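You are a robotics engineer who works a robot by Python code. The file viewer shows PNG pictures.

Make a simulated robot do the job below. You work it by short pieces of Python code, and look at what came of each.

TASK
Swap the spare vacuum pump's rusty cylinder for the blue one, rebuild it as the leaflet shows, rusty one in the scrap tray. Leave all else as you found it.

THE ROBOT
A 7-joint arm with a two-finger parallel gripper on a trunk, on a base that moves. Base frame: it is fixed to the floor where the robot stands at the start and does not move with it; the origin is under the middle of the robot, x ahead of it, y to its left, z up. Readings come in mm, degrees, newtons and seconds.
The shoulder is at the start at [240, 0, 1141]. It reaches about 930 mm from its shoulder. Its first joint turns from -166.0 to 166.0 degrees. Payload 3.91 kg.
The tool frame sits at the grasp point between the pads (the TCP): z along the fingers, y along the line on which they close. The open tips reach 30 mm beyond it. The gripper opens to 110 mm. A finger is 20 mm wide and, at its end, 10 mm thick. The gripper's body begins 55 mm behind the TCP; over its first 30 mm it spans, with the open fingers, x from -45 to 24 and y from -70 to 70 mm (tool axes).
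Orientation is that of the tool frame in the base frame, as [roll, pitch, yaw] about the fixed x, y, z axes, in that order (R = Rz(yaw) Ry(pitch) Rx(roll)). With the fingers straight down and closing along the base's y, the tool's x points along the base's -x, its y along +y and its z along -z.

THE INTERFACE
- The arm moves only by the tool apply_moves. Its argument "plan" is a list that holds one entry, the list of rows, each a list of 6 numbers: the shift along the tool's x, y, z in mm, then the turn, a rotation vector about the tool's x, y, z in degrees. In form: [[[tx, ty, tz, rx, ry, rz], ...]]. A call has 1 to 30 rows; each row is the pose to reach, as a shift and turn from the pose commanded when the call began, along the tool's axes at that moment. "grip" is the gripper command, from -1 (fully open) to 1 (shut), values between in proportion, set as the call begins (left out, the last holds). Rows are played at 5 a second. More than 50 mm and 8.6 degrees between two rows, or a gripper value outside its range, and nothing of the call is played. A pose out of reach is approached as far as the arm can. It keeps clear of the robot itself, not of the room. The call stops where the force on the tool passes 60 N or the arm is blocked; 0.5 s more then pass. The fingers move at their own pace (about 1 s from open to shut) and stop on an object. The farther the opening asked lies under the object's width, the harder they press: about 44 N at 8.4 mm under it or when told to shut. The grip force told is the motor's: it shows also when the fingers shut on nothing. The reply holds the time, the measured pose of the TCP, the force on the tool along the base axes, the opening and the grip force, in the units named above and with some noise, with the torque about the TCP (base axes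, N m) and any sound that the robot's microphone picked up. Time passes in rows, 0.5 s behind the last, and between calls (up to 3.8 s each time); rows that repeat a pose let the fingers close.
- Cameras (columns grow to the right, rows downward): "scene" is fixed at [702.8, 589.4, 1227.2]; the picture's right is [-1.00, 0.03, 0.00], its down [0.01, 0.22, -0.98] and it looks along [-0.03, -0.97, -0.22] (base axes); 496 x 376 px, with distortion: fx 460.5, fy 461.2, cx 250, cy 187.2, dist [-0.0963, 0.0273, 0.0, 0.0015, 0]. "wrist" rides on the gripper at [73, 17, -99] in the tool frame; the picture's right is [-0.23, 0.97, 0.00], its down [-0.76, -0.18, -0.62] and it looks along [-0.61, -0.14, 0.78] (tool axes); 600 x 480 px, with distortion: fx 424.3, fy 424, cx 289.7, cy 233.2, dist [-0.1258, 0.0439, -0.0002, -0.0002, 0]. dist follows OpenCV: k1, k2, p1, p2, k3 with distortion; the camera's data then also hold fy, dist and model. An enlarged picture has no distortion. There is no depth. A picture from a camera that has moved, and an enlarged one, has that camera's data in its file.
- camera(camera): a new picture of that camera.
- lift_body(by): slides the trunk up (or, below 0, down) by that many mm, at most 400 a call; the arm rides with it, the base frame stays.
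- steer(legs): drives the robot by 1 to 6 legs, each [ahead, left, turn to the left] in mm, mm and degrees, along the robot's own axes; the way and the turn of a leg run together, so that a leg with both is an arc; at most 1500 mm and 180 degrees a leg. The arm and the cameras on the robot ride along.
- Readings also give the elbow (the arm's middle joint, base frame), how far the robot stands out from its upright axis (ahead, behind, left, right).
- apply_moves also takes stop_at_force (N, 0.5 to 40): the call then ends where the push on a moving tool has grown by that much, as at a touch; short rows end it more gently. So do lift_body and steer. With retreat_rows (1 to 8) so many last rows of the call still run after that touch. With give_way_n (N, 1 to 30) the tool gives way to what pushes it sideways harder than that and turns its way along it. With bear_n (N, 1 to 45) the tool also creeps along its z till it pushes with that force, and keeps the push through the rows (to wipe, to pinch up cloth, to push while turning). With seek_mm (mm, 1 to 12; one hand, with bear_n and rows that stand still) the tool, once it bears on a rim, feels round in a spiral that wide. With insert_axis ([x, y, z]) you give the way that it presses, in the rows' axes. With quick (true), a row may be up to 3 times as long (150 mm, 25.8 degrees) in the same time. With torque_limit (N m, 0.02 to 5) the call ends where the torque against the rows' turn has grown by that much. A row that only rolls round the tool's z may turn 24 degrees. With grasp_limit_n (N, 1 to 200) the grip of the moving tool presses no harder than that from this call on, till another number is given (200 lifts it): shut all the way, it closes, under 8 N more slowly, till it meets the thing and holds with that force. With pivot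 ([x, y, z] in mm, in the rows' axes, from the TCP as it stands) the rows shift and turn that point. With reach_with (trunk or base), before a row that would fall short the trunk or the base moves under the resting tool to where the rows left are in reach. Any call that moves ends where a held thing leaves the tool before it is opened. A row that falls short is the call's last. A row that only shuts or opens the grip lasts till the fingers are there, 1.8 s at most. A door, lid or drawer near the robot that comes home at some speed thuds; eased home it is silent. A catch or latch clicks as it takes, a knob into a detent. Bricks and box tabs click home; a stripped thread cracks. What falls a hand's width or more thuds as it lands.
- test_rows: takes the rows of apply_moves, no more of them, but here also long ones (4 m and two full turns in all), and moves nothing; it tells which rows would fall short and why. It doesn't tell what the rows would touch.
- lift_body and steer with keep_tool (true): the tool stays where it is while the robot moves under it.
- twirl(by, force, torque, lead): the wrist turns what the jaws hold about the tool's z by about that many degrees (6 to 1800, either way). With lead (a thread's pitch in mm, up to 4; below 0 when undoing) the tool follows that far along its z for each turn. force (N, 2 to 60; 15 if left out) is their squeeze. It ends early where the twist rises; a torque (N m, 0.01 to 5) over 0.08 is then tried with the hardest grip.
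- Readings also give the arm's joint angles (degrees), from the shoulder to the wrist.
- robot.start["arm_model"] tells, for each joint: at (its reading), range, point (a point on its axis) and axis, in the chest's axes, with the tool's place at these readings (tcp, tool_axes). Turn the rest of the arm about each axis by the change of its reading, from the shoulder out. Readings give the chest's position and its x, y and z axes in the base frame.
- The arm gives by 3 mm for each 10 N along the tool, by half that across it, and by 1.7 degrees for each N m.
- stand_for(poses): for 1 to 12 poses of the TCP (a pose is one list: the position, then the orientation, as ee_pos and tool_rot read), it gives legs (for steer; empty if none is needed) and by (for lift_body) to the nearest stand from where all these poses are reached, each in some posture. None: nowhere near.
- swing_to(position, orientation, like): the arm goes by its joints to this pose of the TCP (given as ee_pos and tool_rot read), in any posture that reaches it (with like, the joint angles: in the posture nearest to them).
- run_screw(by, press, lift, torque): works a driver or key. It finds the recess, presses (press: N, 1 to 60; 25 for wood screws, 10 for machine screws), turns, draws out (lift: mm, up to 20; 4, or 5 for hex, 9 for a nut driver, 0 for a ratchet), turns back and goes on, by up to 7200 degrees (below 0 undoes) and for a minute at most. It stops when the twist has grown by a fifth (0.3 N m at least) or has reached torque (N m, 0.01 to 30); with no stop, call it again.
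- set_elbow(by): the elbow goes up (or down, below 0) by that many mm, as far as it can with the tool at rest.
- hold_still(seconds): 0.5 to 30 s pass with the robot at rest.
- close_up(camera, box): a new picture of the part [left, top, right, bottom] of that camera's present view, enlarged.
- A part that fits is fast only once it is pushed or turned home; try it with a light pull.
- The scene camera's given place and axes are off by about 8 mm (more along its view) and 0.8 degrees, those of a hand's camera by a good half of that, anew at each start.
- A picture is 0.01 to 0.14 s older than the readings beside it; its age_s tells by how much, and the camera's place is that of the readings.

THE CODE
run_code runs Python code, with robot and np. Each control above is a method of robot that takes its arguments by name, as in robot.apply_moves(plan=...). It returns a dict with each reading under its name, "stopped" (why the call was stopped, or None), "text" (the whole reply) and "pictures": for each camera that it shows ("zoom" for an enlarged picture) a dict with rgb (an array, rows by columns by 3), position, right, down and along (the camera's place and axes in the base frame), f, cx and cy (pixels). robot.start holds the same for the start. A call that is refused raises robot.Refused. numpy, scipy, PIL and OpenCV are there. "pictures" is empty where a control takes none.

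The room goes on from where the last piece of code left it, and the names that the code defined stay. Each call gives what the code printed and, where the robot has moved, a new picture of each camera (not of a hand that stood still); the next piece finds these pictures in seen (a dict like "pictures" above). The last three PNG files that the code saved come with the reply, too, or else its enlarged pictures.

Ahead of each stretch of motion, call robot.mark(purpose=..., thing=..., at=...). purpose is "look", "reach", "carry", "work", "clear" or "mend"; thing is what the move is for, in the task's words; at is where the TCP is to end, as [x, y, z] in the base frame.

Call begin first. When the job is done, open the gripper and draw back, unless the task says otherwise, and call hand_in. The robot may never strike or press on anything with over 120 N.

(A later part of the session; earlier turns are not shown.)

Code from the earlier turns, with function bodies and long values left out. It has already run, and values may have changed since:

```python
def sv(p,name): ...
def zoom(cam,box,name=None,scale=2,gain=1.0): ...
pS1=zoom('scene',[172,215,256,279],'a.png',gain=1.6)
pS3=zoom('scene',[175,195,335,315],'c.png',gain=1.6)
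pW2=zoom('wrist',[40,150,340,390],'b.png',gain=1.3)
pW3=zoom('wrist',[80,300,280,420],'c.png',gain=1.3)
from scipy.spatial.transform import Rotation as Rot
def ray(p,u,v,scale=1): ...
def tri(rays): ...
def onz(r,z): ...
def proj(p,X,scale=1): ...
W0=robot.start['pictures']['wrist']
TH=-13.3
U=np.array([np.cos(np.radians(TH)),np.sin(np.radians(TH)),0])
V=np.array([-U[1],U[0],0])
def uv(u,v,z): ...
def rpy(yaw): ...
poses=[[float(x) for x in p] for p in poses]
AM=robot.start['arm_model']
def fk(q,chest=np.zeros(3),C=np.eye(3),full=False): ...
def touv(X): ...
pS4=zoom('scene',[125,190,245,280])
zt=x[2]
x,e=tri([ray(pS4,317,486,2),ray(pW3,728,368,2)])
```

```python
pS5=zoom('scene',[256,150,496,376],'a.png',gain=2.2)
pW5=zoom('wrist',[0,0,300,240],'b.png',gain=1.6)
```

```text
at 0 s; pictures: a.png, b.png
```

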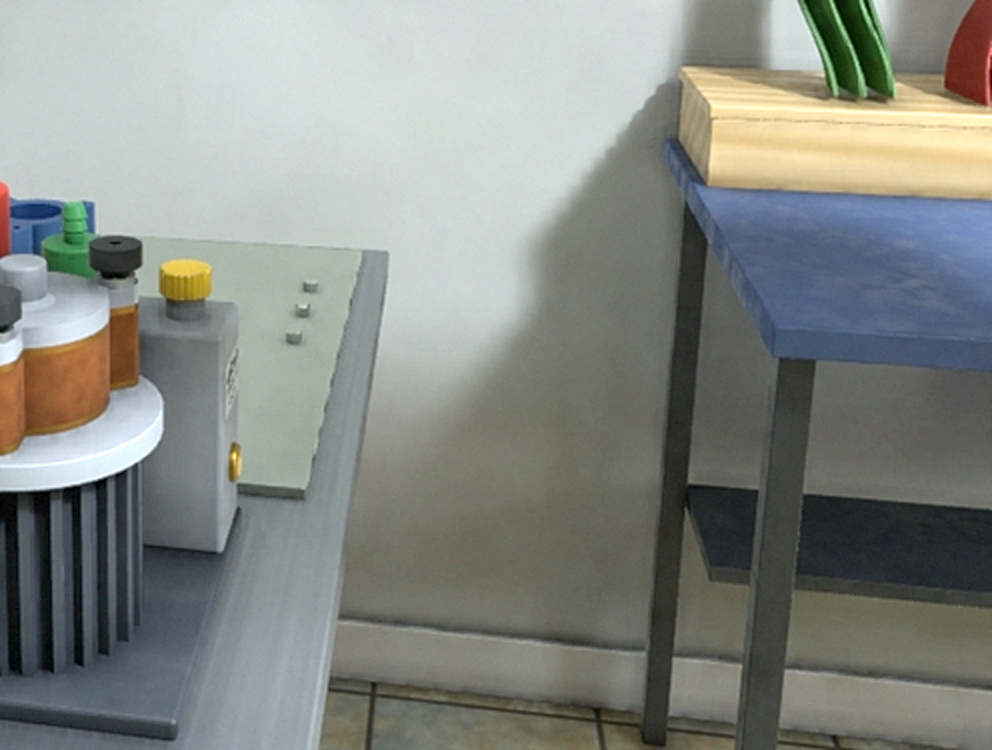

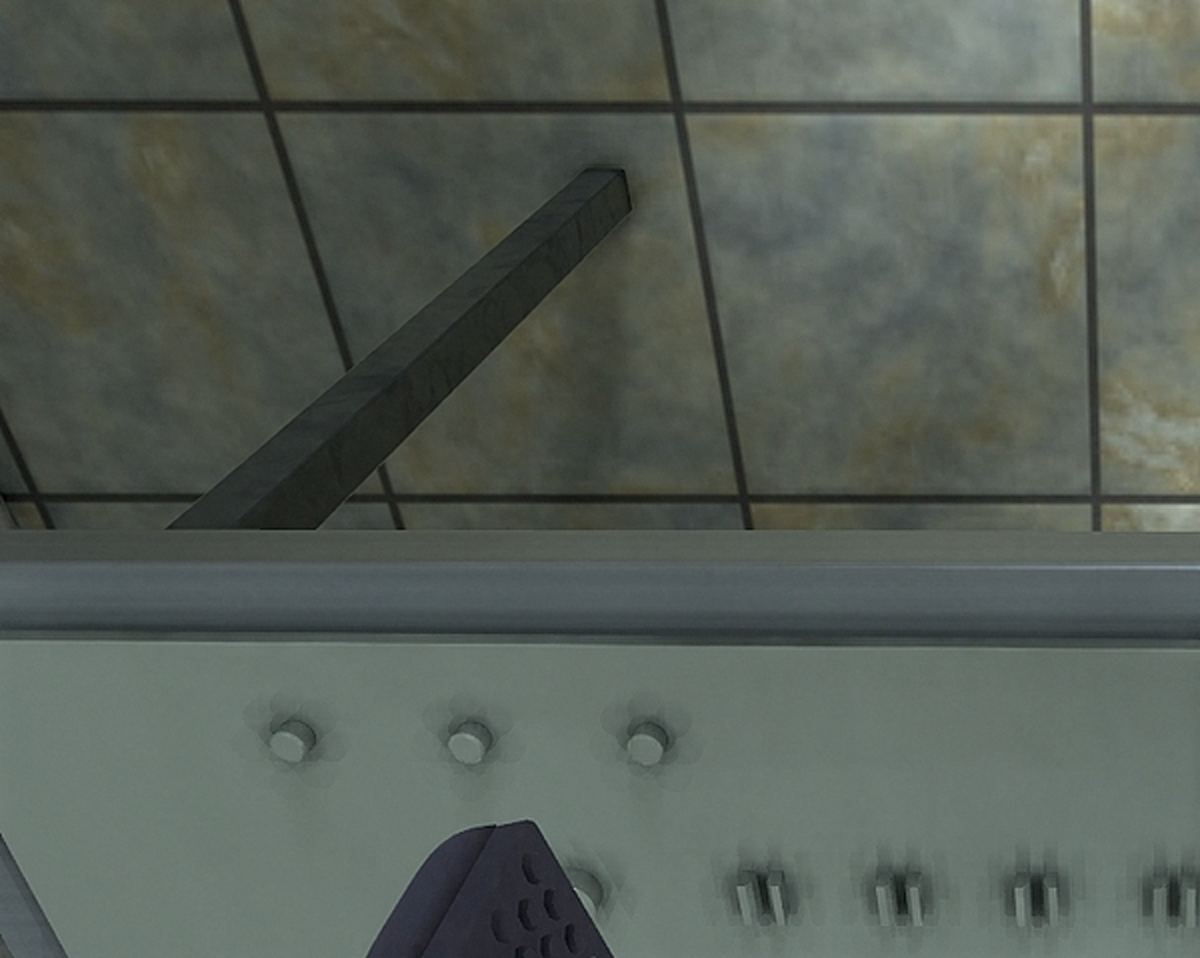

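```python
foot=onz(ray(pS5,654,742,2),0);print('far foot',foot,touv(foot))
print('wall',touv(onz(ray(pS5,340,678,2),0)),touv(onz(ray(pS5,900,735,2),0)))
for z in [750,800,850,900,950]:
    print(z,'far corner',touv(onz(ray(pS5,667,140,2),z)),'near corner',touv(onz(ray(pS5,776,329,2),z)),onz(ray(pS5,776,329,2),z))
```

```text
far foot [  -12.13 -1110.4      0.  ] [  243.64 -1083.41     0.  ]
wall [  660.78 -1143.5      0.  ] [  -78.48 -1165.41     0.  ]
750 far corner [  246.62 -1369.1    750.  ] near corner [ 247.86 -615.89  750.  ] [  99.53 -656.39  750.  ]
800 far corner [  278.24 -1148.61   800.  ] near corner [ 279.35 -474.32  800.  ] [ 162.74 -525.86  800.  ]
850 far corner [ 309.85 -928.12  850.  ] near corner [ 310.83 -332.75  850.  ] [ 225.95 -395.33  850.  ]
900 far corner [ 341.47 -707.63  900.  ] near corner [ 342.32 -191.17  900.  ] [ 289.16 -264.8   900.  ]
950 far corner [ 373.08 -487.14  950.  ] near corner [373.8 -49.6 950. ] [ 352.37 -134.27  950.  ]
at 0 s; pictures: none, as the robot has not moved
```

```python
robot.mark(purpose='reach',thing='spare vacuum pump',at=[378,-572,1181])
r=robot.steer(legs=[[227.6,-64.4,-35.3]])
print(r['text'])
```

```text
time: 2.4
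ee_pos: [383.6, -573.7, 1179.0]
tool_rot: [180.0, 0.0, 144.9]
wrist_force: [-0.1, -0.9, 0.3]
wrist_torque: [-0.01, 0.0, 0.01]
opening: 109.9
finger_force: 0.1
joint angles: [-15.9, 113.4, 57.2, 125.8, 51.5, 99.9, 59.7]
elbow: [691.3, -402.5, 1300.7]
trunk travel left (down, up): [-656.0, 27.0]
robot x, y, heading: [202.3, -126.5, -35.5]
stands out: [637.0, 340.0, 340.0, 340.0]
chest position: [315.5, -210.1, 1139.8]
chest axes: [[0.8168, -0.577, -0.0004], [0.577, 0.8168, 0.0001], [0.0002, -0.0003, 1.0]]
at 2 s; pictures: scene, wrist
```

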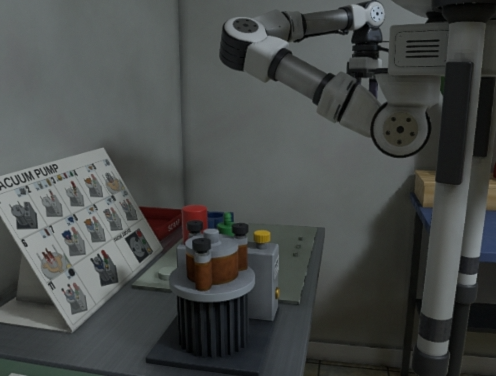

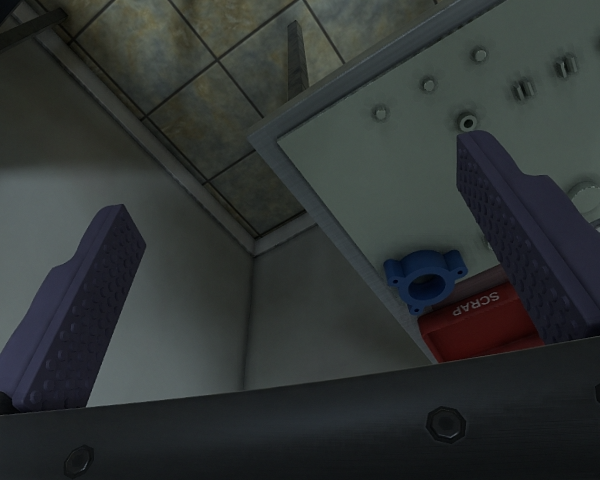

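```python
R1=r
W1=seen['wrist']
pB1=zoom('wrist',[375,235,475,315],'a.png',gain=2.0)
pM1=zoom('wrist',[350,30,600,230],'b.png',gain=1.6)
pF1=zoom('wrist',[80,190,180,270],'c.png',gain=2.0)
```

```text
at 2 s; pictures: a.png, b.png, c.png
```

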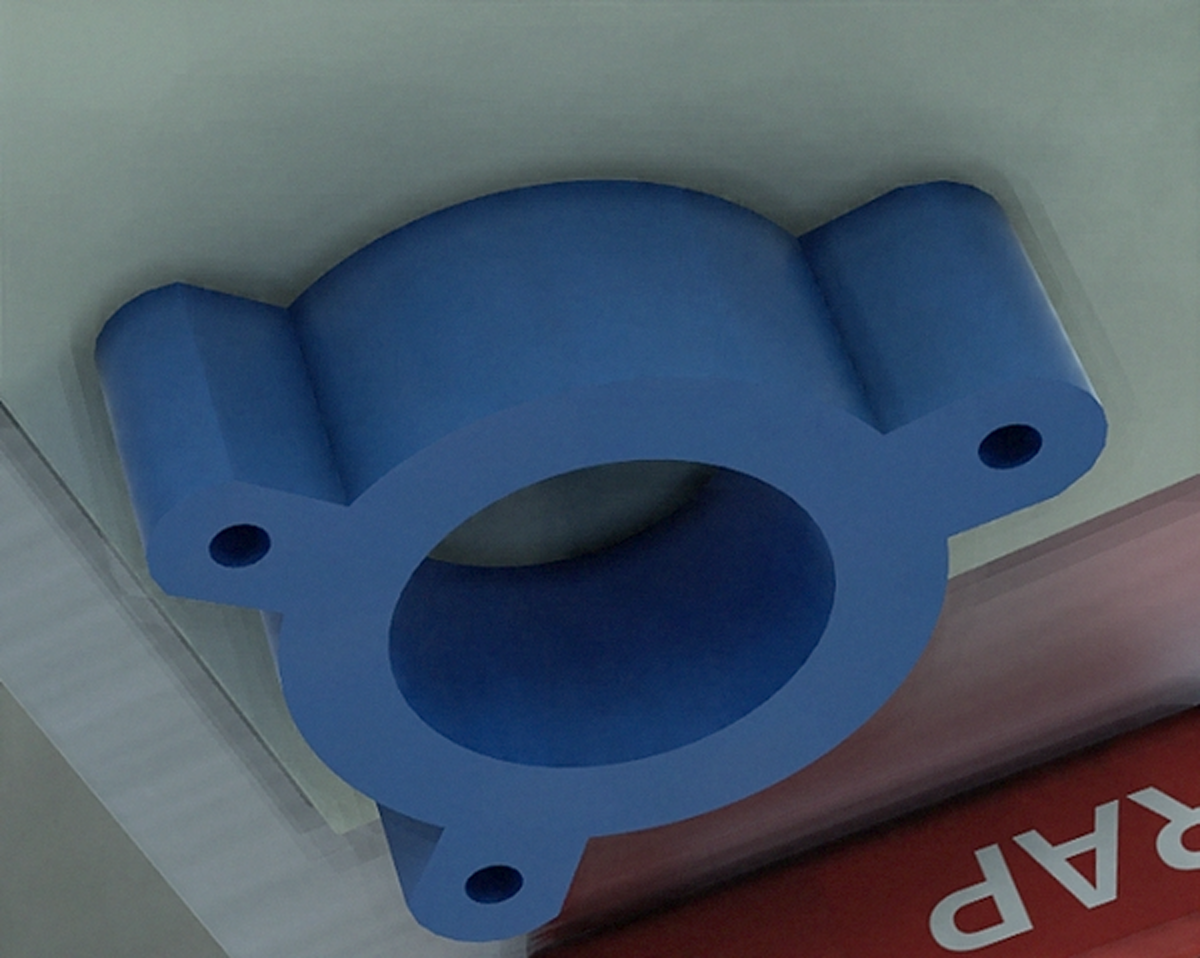

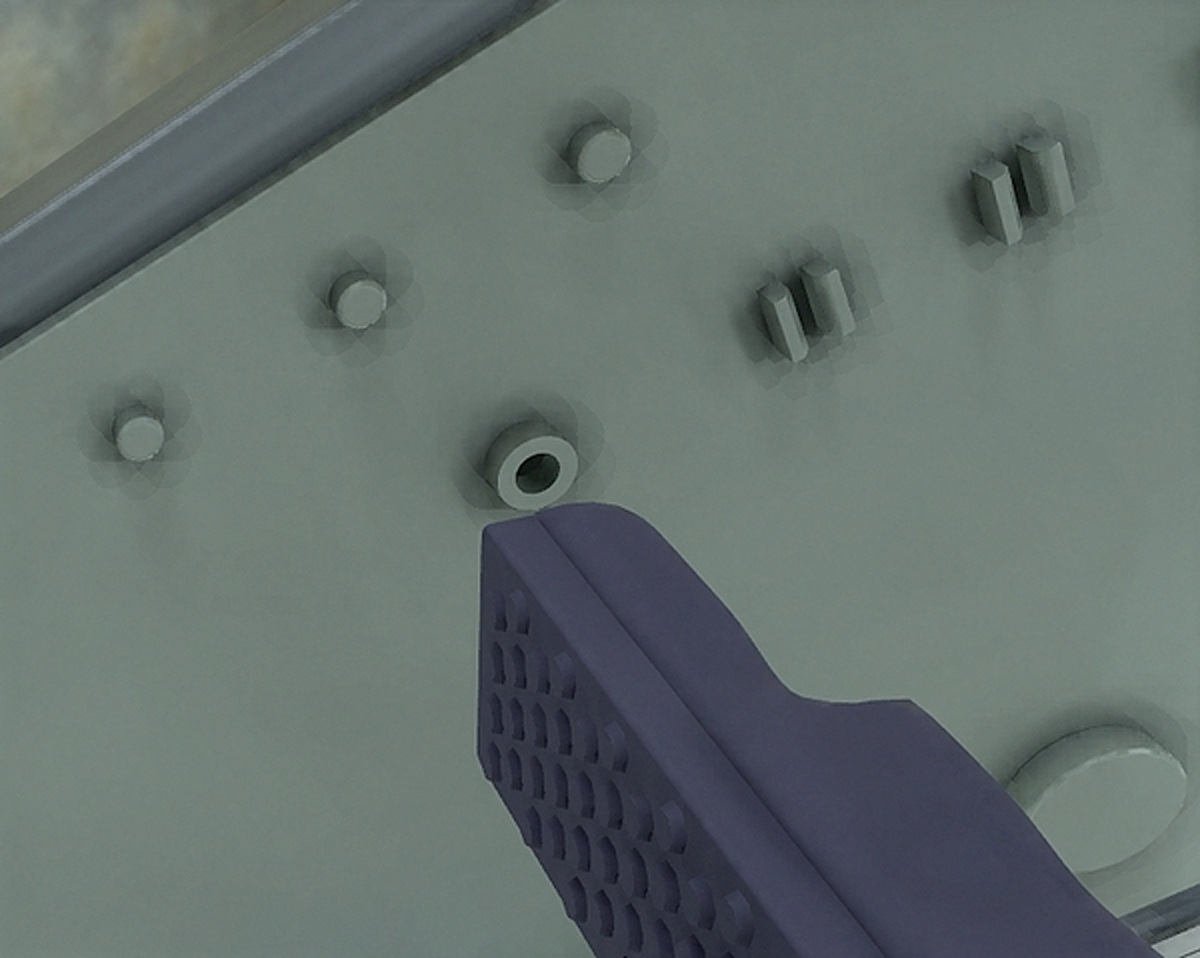

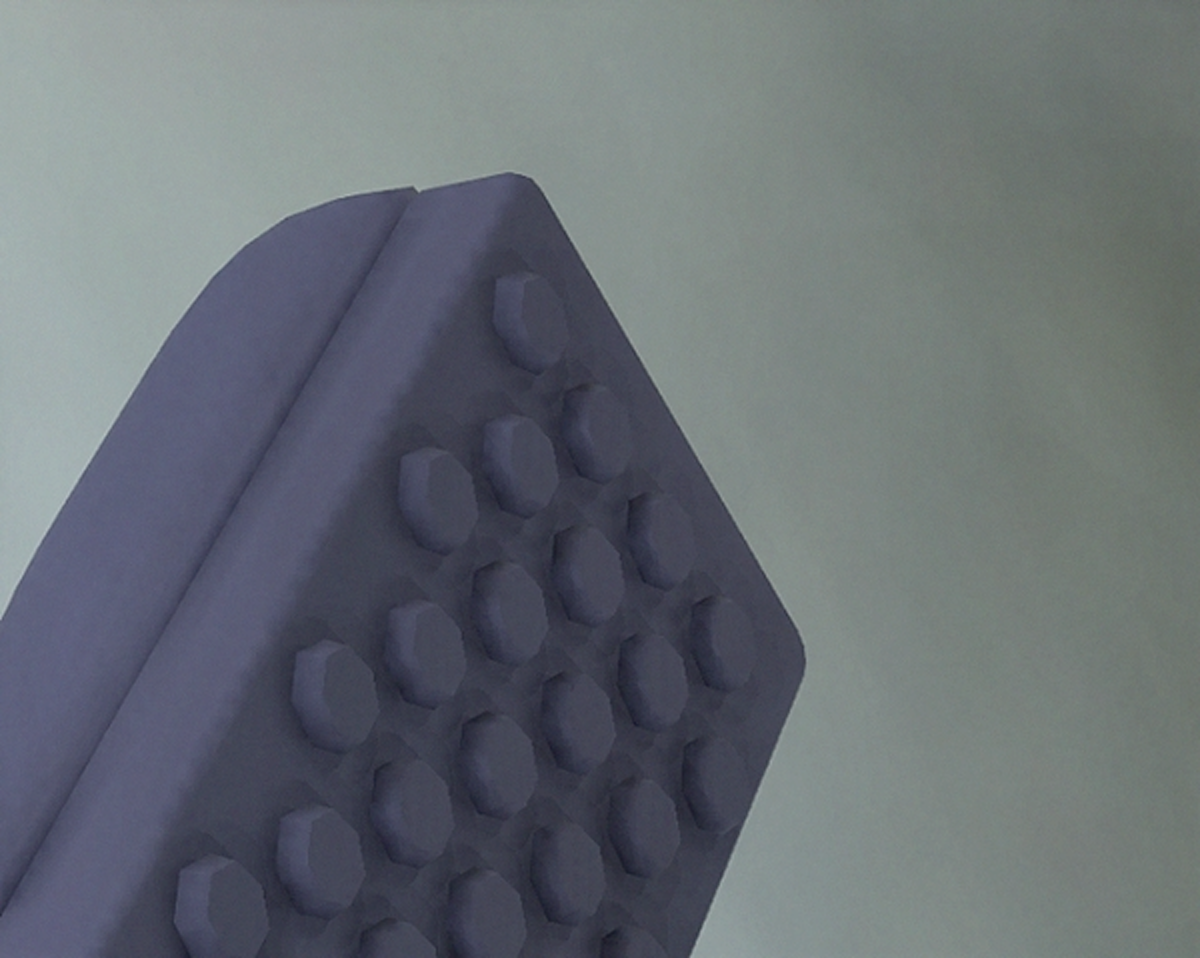

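```python
np.set_printoptions(precision=4,suppress=True)
for i in range(4):
    c=robot.camera(camera='wrist')
    p=c['pictures']['wrist']
    print(c['text'],[k for k in c.keys()],p['position'],p['right'],p['down'],p['along'])
print(W1['position'],R1['ee_pos'],R1['tool_rot'],R1['joint angles'])
np.set_printoptions(precision=2,suppress=True)
for a,b in [((139,438),(108,139)),((360,304),(293,140)),((604,158),(476,141))]:
    print('post',tri([ray(pM1,*a,2),ray(pW2,*b,2)]))
print('ped3',tri([ray(pM1,1100,812,2),ray(pW2,450,665,2)]))
for q,s in [((239,545),None),((1009,446),(700,250)),((493,884),None)]:
    print(onz(ray(pB1,*q,2),858))
print(tri([ray(pB1,1009,446,2),ray(pS4,700,250,2)]),tri([ray(pB1,239,545,2),ray(pS4,872,188,2)]))
```

```text
taken ['stopped', 'text', 'taken', 'pictures'] [ 333.6 -517.4 1276.4] [0.7475 0.6644 0.0001] [ 0.5195 -0.5845  0.6234] [ 0.4141 -0.4659 -0.7819]
taken ['stopped', 'text', 'taken', 'pictures'] [ 333.6 -517.4 1276.4] [0.7475 0.6644 0.0001] [ 0.5195 -0.5845  0.6234] [ 0.4141 -0.4659 -0.7819]
taken ['stopped', 'text', 'taken', 'pictures'] [ 333.6 -517.4 1276.4] [0.7475 0.6644 0.0001] [ 0.5195 -0.5845  0.6234] [ 0.4141 -0.4659 -0.7819]
taken ['stopped', 'text', 'taken', 'pictures'] [ 333.6 -517.4 1276.4] [0.7475 0.6644 0.0001] [ 0.5195 -0.5845  0.6234] [ 0.4141 -0.4659 -0.7819]
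[ 333.6 -517.4 1276.4] [383.6, -573.7, 1179.0] [180.0, 0.0, 144.9] [-15.9, 113.4, 57.2, 125.8, 51.5, 99.9, 59.7]
post (array([ 537.56, -590.1 ,  824.55]), [2.08, 2.08])
post (array([ 552.48, -531.9 ,  823.02]), [2.03, 2.03])
post (array([ 567.09, -473.4 ,  822.56]), [1.72, 1.72])
ped3 (array([ 672.01, -490.  ,  964.01]), [5.12, 5.12])
[ 723.43 -733.11  858.  ]
[ 779.07 -661.43  858.  ]
[ 796.2 -751.   858. ]
(array([ 785.03, -663.4 ,  850.43]), [1.46, 1.46]) (array([ 726.68, -735.21,  852.04]), [1.72, 1.72])
at 2 s; pictures: none, as the robot has not moved
```

```python
from scipy.optimize import least_squares
def Rt(yaw): return Rot.from_euler('xyz',[180,0,yaw],degrees=True).as_matrix()
def Rof(r): return Rot.from_euler('xyz',r['tool_rot'],degrees=True).as_matrix()
chest=np.array(R1['chest position']);C=np.array(R1['chest axes']).T
print(fk(R1['joint angles'],chest,C))
lo=np.array(AM['range'])[:,0];hi=np.array(AM['range'])[:,1]
def ik(P,R,q0):
    q0=np.clip(np.array(q0,float),lo+0.01,hi-0.01)
    def f(q):
        p,r=fk(q,chest,C)
        return np.r_[p-P,200*Rot.from_matrix(R.T@r).as_rotvec(),0.01*(q-q0)]
    s=least_squares(f,q0,bounds=(lo,hi));return s.x,np.linalg.norm(s.fun[:6])
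SH=chest+C@np.array([100,0,0]);print('shoulder',SH,touv(SH))
for yawend in [76.7,166.7,256.7]:
    q=np.array(R1['joint angles']);print('yaw',yawend)
    P0=np.array(R1['ee_pos']);P1=np.array([701,-119,1090.])
    a0=np.arctan2(*(P0-SH)[1::-1]);a1=np.arctan2(*(P1-SH)[1::-1]);r0=np.linalg.norm((P0-SH)[:2]);r1=np.linalg.norm((P1-SH)[:2])
    for t in np.linspace(0,1,16):
        a=a0+t*(a1-a0);rr=r0+t*(r1-r0)
        P=np.array([SH[0]+rr*np.cos(a),SH[1]+rr*np.sin(a),P0[2]+t*(P1[2]-P0[2])])
        q,e=ik(P,Rt(144.9+t*(yawend-144.9)),q)
    print(' pump',q,e,fk(q,chest,C,True)[2][3])
    for nm,P2 in [('mat',uv(800,-150,850)),('blue',np.array([768,-717,870.])),('tray',uv(1090,-440,870))]:
        qq=q.copy()
        for t in np.linspace(0,1,10): qq,e=ik(P1+t*(P2-P1),Rt(yawend),qq)
        print(' ',nm,qq,round(e,1),fk(qq,chest,C,True)[2][3])
```

```text
(array([ 384.13, -572.91, 1178.35]), array([[-0.82,  0.58,  0.  ],
       [ 0.58,  0.82,  0.  ],
       [ 0.  ,  0.  , -1.  ]]))
shoulder [ 397.18 -267.8  1139.76] [ 448.13 -169.25 1139.76]
yaw 76.7
 pump [-107.28   92.22   59.35  145.18   69.98  115.    172.  ] 175.614449020119 [ 536.75   64.45 1171.73]
  mat [-68.65 124.   132.46 138.3  110.73  39.75 172.  ] 46.2 [ 671.82 -117.85 1321.33]
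  blue [-25.45  99.58 109.71  92.95  89.99  68.95 172.  ] 46.2 [ 743.37 -361.24 1187.82]
  tray [-23.5  111.31 134.93  83.5   89.99  42.03 172.  ] 110.5 [ 729.43 -362.32 1247.25]
yaw 166.7
 pump [-121.16   86.24   60.41  129.26   73.25  115.    147.21] 0.0003266704692521126 [ 453.42   89.54 1133.64]
  mat [-93.46  71.12  96.64 131.05 108.58  97.45 120.59] 0.0 [ 605.68    2.28 1019.45]
  blue [-26.57  81.99  90.5   82.98  97.9   88.51 101.52] 0.0 [ 744.3  -356.36 1089.17]
  tray [-19.46  82.99  86.31  40.69  97.35  87.06 136.87] 0.0 [ 731.78 -398.91 1097.96]
yaw 256.7
 pump [-121.16   86.24   60.41  129.27   73.25  115.     57.21] 0.00016732012488570436 [ 453.41   89.54 1133.64]
  mat [-93.46  71.12  96.64 131.06 108.58  97.45  30.58] 0.0 [ 605.69    2.28 1019.45]
  blue [-26.57  81.99  90.5   82.98  97.9   88.51  11.52] 0.0 [ 744.29 -356.36 1089.17]
  tray [-19.46  82.99  86.31  40.7   97.35  87.06  46.87] 0.0 [ 731.78 -398.9  1097.96]
at 2 s; pictures: none, as the robot has not moved
```

```python
import time
class St: pass
S=St(); S.P=np.array([383.7,-573.4,1178.8]); S.R=Rt(144.85); S.log=[]
def g_of(w): return float(np.clip(1-2*w/110,-1,1))
def rows_of(poses):
    rows=[]
    for P,R in poses:
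        rows.append([float(x) for x in np.r_[S.R.T@(P-S.P),np.degrees(Rot.from_matrix(S.R.T@R).as_rotvec())]])
    return rows
def brief(r):
    ks=['time','ee_pos','tool_rot','wrist_force','wrist_torque','opening','finger_force','joint angles','elbow']
    print(' | '.join(f"{k}: {r[k]}" for k in ks if k in r),'| trunk',r.get('trunk travel left (down, up)'))
    known=('time','ee_pos','tool_rot','wrist_force','wrist_torque','opening','finger_force','joint angles','elbow','trunk travel','robot x','stands out','chest')
    ex=[l for l in r['text'].split('\n') if not l.startswith(known)]
    if ex or r['stopped']: print('   >>',r['stopped'],ex)
def play(poses,w=None,quiet=False,**kw):
    rows=rows_of(poses)
    if w is not None: kw['grip']=g_of(w)
    r=robot.apply_moves(plan=[rows],**kw)
    S.P,S.R=np.array(poses[-1][0],float),poses[-1][1]
    S.last=r; S.log.append((S.P.copy(),S.R.copy(),{k:v for k,v in r.items() if k!='pictures'}))
    if not quiet: brief(r); print('   meas-cmd',np.array(r['ee_pos'])-S.P)
    return r
def ease(n):
    t=np.arange(1,n+1)/n; k=min(0.5,2.5/n)
    s=np.where(t<k,t*t/(2*k),np.where(t>1-k,1-k-(1-t)**2/(2*k),t-k/2))/(1-k); return s
def slerp(R0,R1,s): return R0@Rot.from_rotvec(Rot.from_matrix(R0.T@R1).as_rotvec()*s).as_matrix()
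YAW=256.7
P0=S.P.copy();P1=np.array([701,-119,1105.])
a0=np.arctan2(*(P0-SH)[1::-1]);a1=np.arctan2(*(P1-SH)[1::-1]);r0=np.linalg.norm((P0-SH)[:2]);r1=np.linalg.norm((P1-SH)[:2])
poses=[]
for t in ease(20):
    a=a0+t*(a1-a0);rr=r0+t*(r1-r0)+25*np.sin(np.pi*t)
    poses.append((np.array([SH[0]+rr*np.cos(a),SH[1]+rr*np.sin(a),P0[2]+t*(P1[2]-P0[2])]),Rt(144.85+t*(YAW-144.85))))
print(np.linalg.norm(np.diff([p for p,_ in poses],axis=0),axis=1))
print(robot.test_rows(plan=[rows_of(poses)])['text'])
```

```text
[22.4  35.97 38.52 39.13 39.69 40.17 40.59 40.92 41.18 41.37 41.47 41.5
 41.45 41.34 41.17 40.94 38.65 24.28  8.07]
would fall short: row 19, 20 (row 19: the arm would meet the robot's body; short by 19.0 mm and 3.0 degrees; another posture of the arm reaches the last pose; with reach_with the robot looks for a place from which the rows are in reach)
at 2 s; pictures: scene, wrist
```

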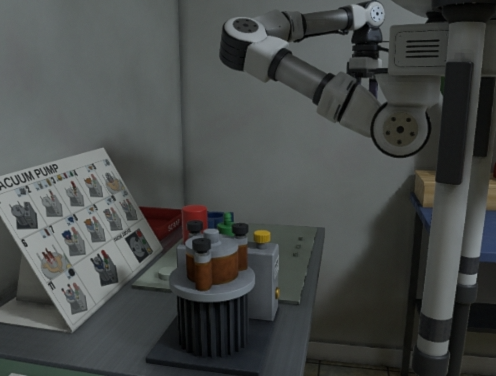

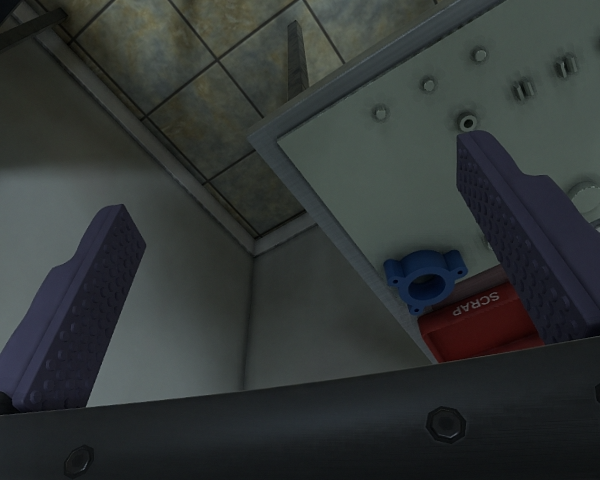

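```python
def ik_el(P,R,q0,wz=0.02,zt=1330):
    q0=np.clip(np.array(q0,float),lo+0.01,hi-0.01)
    def f(q):
        p,r,pts=fk(q,chest,C,True)
        return np.r_[p-P,200*Rot.from_matrix(R.T@r).as_rotvec(),0.001*(q-q0),wz*0.1*(pts[3][2]-zt),0.05*np.maximum(0,q-(hi-8)),0.05*np.maximum(0,(lo+8)-q)]
    s=least_squares(f,q0,bounds=(lo,hi));return s.x,np.linalg.norm(s.fun[:6])
for yawend in [76.7,256.7]:
  for q7 in [-100,100]:
    q,e=ik_el(P1,Rt(yawend),[-10,110,-57,125,-50,100,q7])
    if e>1: continue
    print('yaw',yawend,'pump',q,round(e,2),fk(q,chest,C,True)[2][3])
    for nm,P2 in [('nutB',np.array([757,-46,1020.])),('mat',uv(800,-150,850)),('post',uv(659,-387,850)),('ped',uv(927,-269,850)),('blue',np.array([768,-717,870.])),('tray',uv(1090,-440,870))]:
        qq=q.copy()
        for t in np.linspace(0,1,6): qq,e=ik_el(P1+t*(P2-P1),Rt(yawend),qq)
        print('   ',nm,qq,round(e,1),fk(qq,chest,C,True)[2][3])
```

```text
yaw 76.7 pump [ 11.27 116.2  -71.51 128.06 -58.44  87.27   8.42] 0.0 [ 640.44 -475.58 1308.66]
    nutB [ -5.99 116.27 -92.27 118.02 -67.36  76.17   8.76] 0.0 [ 696.67 -395.12 1297.79]
    mat [  28.43  116.39 -120.85  131.06  -87.54   50.35  -17.59] 0.0 [ 571.01 -550.65 1283.51]
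    post [  81.38  116.4  -120.19  139.61  -94.1    50.91  -59.47] 0.0 [ 276.49 -576.9  1283.9 ]
    ped [  28.64  116.39 -128.67  104.53  -67.52   49.21  -53.89] 0.0 [ 568.27 -554.07 1279.97]
    blue [  41.57  116.37 -138.26   82.98  -48.81   52.45  -97.06] 0.0 [ 496.38 -587.93 1275.99]
    tray [  14.12  100.25 -139.25   40.69  -43.34   69.43  -99.01] 0.0 [ 648.58 -525.22 1177.43]
yaw 76.7 pump [ 11.25 116.15 -71.49 128.06 -58.46  87.3    8.45] 0.0 [ 640.58 -475.61 1308.44]
    nutB [ -5.99 116.27 -92.27 118.02 -67.36  76.17   8.76] 0.0 [ 696.67 -395.12 1297.79]
    mat [  28.43  116.39 -120.85  131.06  -87.54   50.35  -17.59] 0.0 [ 571.01 -550.65 1283.51]
    post [  81.38  116.4  -120.19  139.61  -94.1    50.91  -59.47] 0.0 [ 276.49 -576.9  1283.9 ]
    ped [  28.64  116.39 -128.67  104.53  -67.52   49.21  -53.89] 0.0 [ 568.27 -554.07 1279.97]
    blue [  41.57  116.37 -138.26   82.98  -48.81   52.45  -97.06] 0.0 [ 496.38 -587.93 1275.99]
    tray [  14.12  100.25 -139.25   40.69  -43.34   69.43  -99.01] 0.0 [ 648.58 -525.22 1177.43]
yaw 256.7 pump [   6.61  104.64  -67.1   128.07  -64.2    98.11 -165.64] 0.0 [ 675.8  -473.71 1243.94]
    nutB [  -6.26  104.55  -85.3   118.02  -74.99   87.27 -167.41] 0.0 [ 718.47 -405.54 1232.93]
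    mat [  19.53  124.   -130.9   137.16 -104.99   40.4  -172.  ] 37.8 [ 598.68 -506.8  1321.84]
    post [  60.32  124.   -147.    147.   -151.09   36.34 -172.  ] 85.1 [ 385.88 -583.27 1316.49]
    ped [  19.62  124.   -147.    119.42 -120.35   22.68 -172.  ] 85.7 [ 594.3  -514.38 1316.46]
    blue [  50.64  124.   -147.    103.01 -164.    -11.78 -161.38] 117.4 [ 439.08 -580.68 1316.48]
    tray [  29.38  116.69 -147.     92.4  -139.52    5.99 -172.  ] 147.0 [ 558.2  -562.23 1274.91]
at 2 s; pictures: none, as the robot has not moved
```

```python
YAW=76.7
P1=np.array([757,-45,1105.])
q,e=ik_el(P1,Rt(YAW),[-10,110,-57,125,-50,100,0],zt=1270);print(q,e)
q0=np.array(R1['joint angles'])
for t in np.linspace(0,1,9):
    p,r_,pts=fk(q0+t*(q-q0),chest,C,True);print(round(t,2),p,r_[:,2],pts[3])
robot.mark(purpose='reach',thing='thumb nut of the vacuum pump',at=[float(x) for x in P1])
try:
    r=robot.swing_to(position=[float(x) for x in P1],orientation=[180,0,YAW],like=[float(x) for x in q])
    brief(r); S.P=P1.copy();S.R=Rt(YAW);S.last=r
except robot.Refused as ex: print('refused',ex)
```

```text
[ -6.17 109.87 -76.33 113.01 -66.4   94.14  10.51] 6.166244184923212e-06
0.0 [ 384.13 -572.91 1178.35] [ 0.  0. -1.] [ 692.03 -402.74 1300.19]
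0.12 [ 336.31 -506.19 1259.3 ] [-0.21  0.   -0.98] [ 689.79 -402.04 1304.8 ]
0.25 [ 318.72 -411.88 1327.05] [-0.37  0.05 -0.93] [ 689.32 -399.87 1307.36]
0.38 [ 336.   -301.38 1369.94] [-0.46  0.14 -0.88] [ 690.54 -397.05 1307.43]
0.5 [ 387.56 -190.44 1379.29] [-0.46  0.24 -0.85] [ 693.18 -394.47 1304.75]
0.62 [ 467.25  -96.42 1351.61] [-0.39  0.3  -0.87] [ 696.77 -392.94 1299.33]
0.75 [ 564.25  -34.95 1289.87] [-0.27  0.29 -0.92] [ 700.76 -393.2  1291.39]
0.88 [ 665.22  -16.67 1203.18] [-0.13  0.19 -0.97] [ 704.5  -395.79 1281.37]
1.0 [ 757.  -45. 1105.] [ 0. -0. -1.] [ 707.35 -401.01 1269.87]
time: 7.1 | ee_pos: [757.5, -45.6, 1104.5] | tool_rot: [-180.0, -0.1, 76.7] | wrist_force: [0.8, 0.3, -0.9] | wrist_torque: [0.01, -0.03, 0.0] | opening: 109.9 | finger_force: 0.0 | joint angles: [-6.1, 109.8, -76.5, 113.0, -66.5, 93.9, 10.4] | elbow: [706.4, -403.2, 1271.5] | trunk [-656.0, 27.0]
at 7 s; pictures: scene, wrist
```

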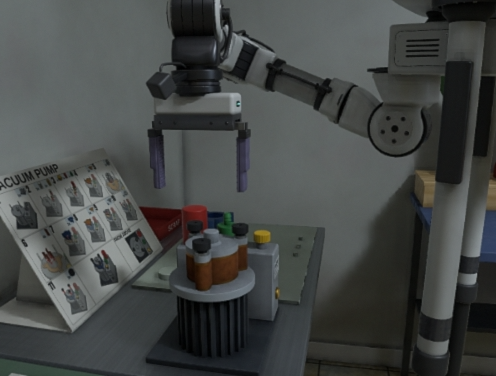

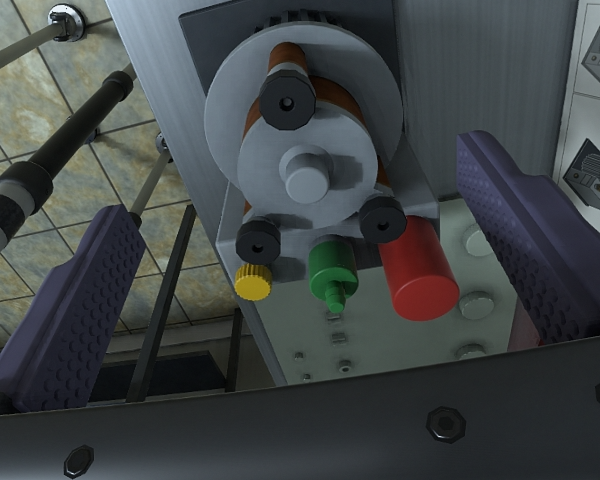

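```python
R2=r
pW6=zoom('wrist',[240,60,340,140],'a.png',gain=1.8)
pW7=zoom('wrist',[225,165,425,325],'b.png',gain=1.5)
pS6=zoom('scene',[143,130,263,221],'c.png',gain=1.8)
np.set_printoptions(precision=4,suppress=True)
for rr,p in [(robot.start,W0),(R1,W1),(R2,seen['wrist'])]:
    R=Rof(rr);print(R.T@(p['position']-rr['ee_pos']),R.T@p['right'],R.T@p['down'],R.T@p['along'])
np.set_printoptions(precision=2,suppress=True)
print(fk(R2['joint angles'],np.array(R2['chest position']),np.array(R2['chest axes']).T),R2['chest position'],R2['robot x, y, heading'])
```

```text
[ 71.5702  17.1249 -97.3   ] [-0.2275  0.9738 -0.0002] [-0.762  -0.1781 -0.6227] [-0.6064 -0.1416  0.7825]
[ 73.2803  17.3116 -97.4   ] [-0.2295  0.9734 -0.0001] [-0.7611 -0.1795 -0.6234] [-0.6067 -0.1431  0.7819]
[ 73.9467  16.0592 -99.3711] [-0.2271  0.9739  0.0014] [-0.7606 -0.1765 -0.6247] [-0.6081 -0.1429  0.7809]
(array([ 757.91,  -46.05, 1105.03]), array([[ 0.23,  0.97, -0.  ],
       [ 0.97, -0.23,  0.  ],
       [ 0.  , -0.  , -1.  ]])) [315.5, -211.0, 1141.0] [202.6, -126.7, -35.6]
at 7 s; pictures: a.png, b.png, c.png
```

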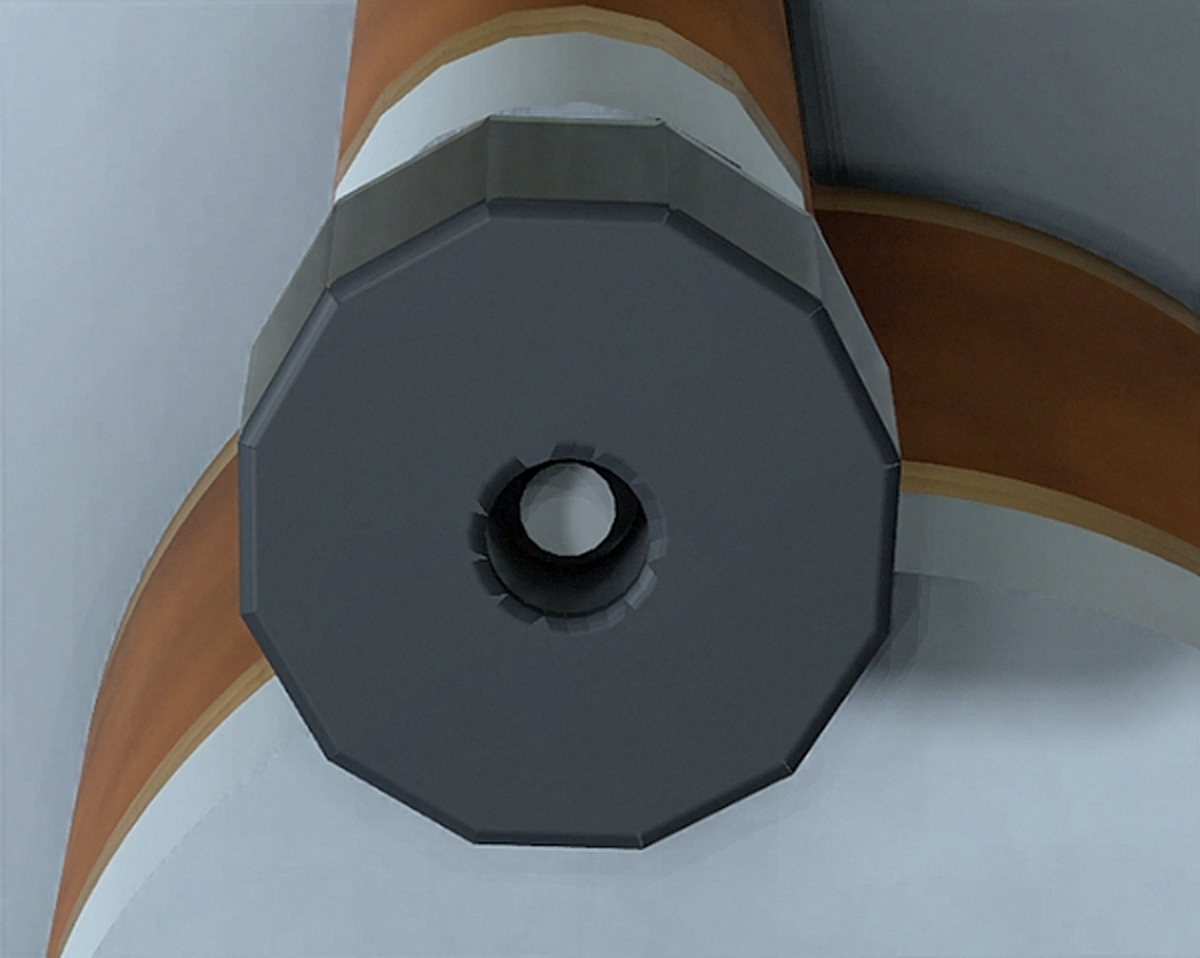

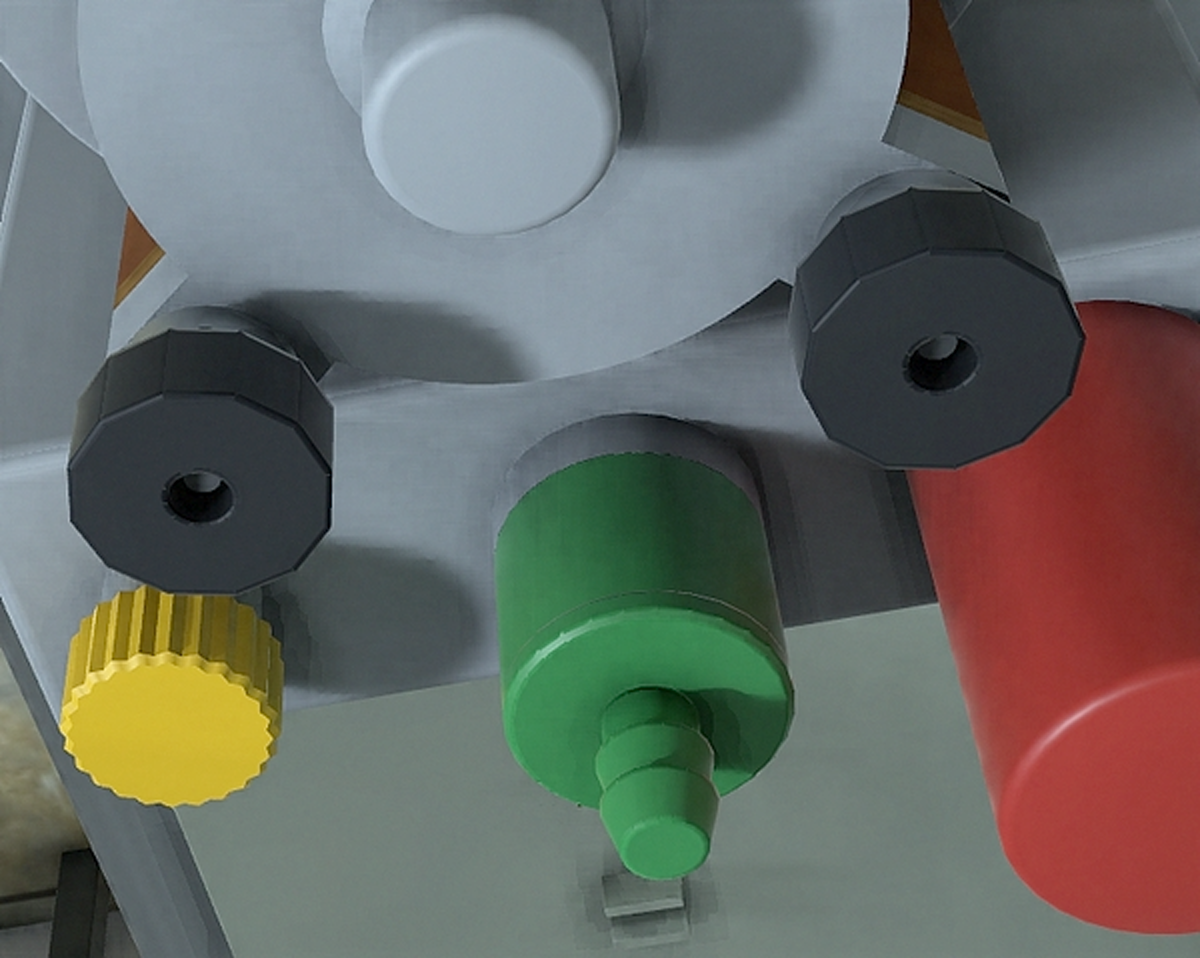

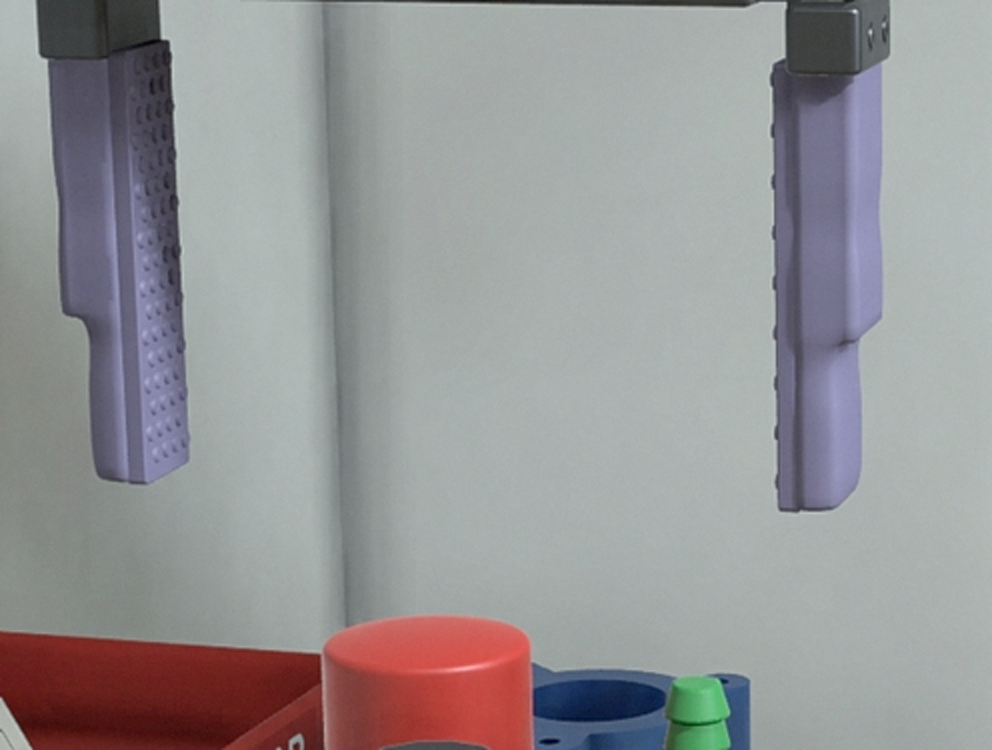

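```python
pF2=zoom('wrist',[430,120,530,200],'a.png',gain=2.0)
pW8=zoom('wrist',[280,320,380,400],'b.png',gain=1.6)
pS7=zoom('scene',[170,150,252,212],'c.png',gain=1.8)
```

```text
at 7 s; pictures: a.png, b.png, c.png
```

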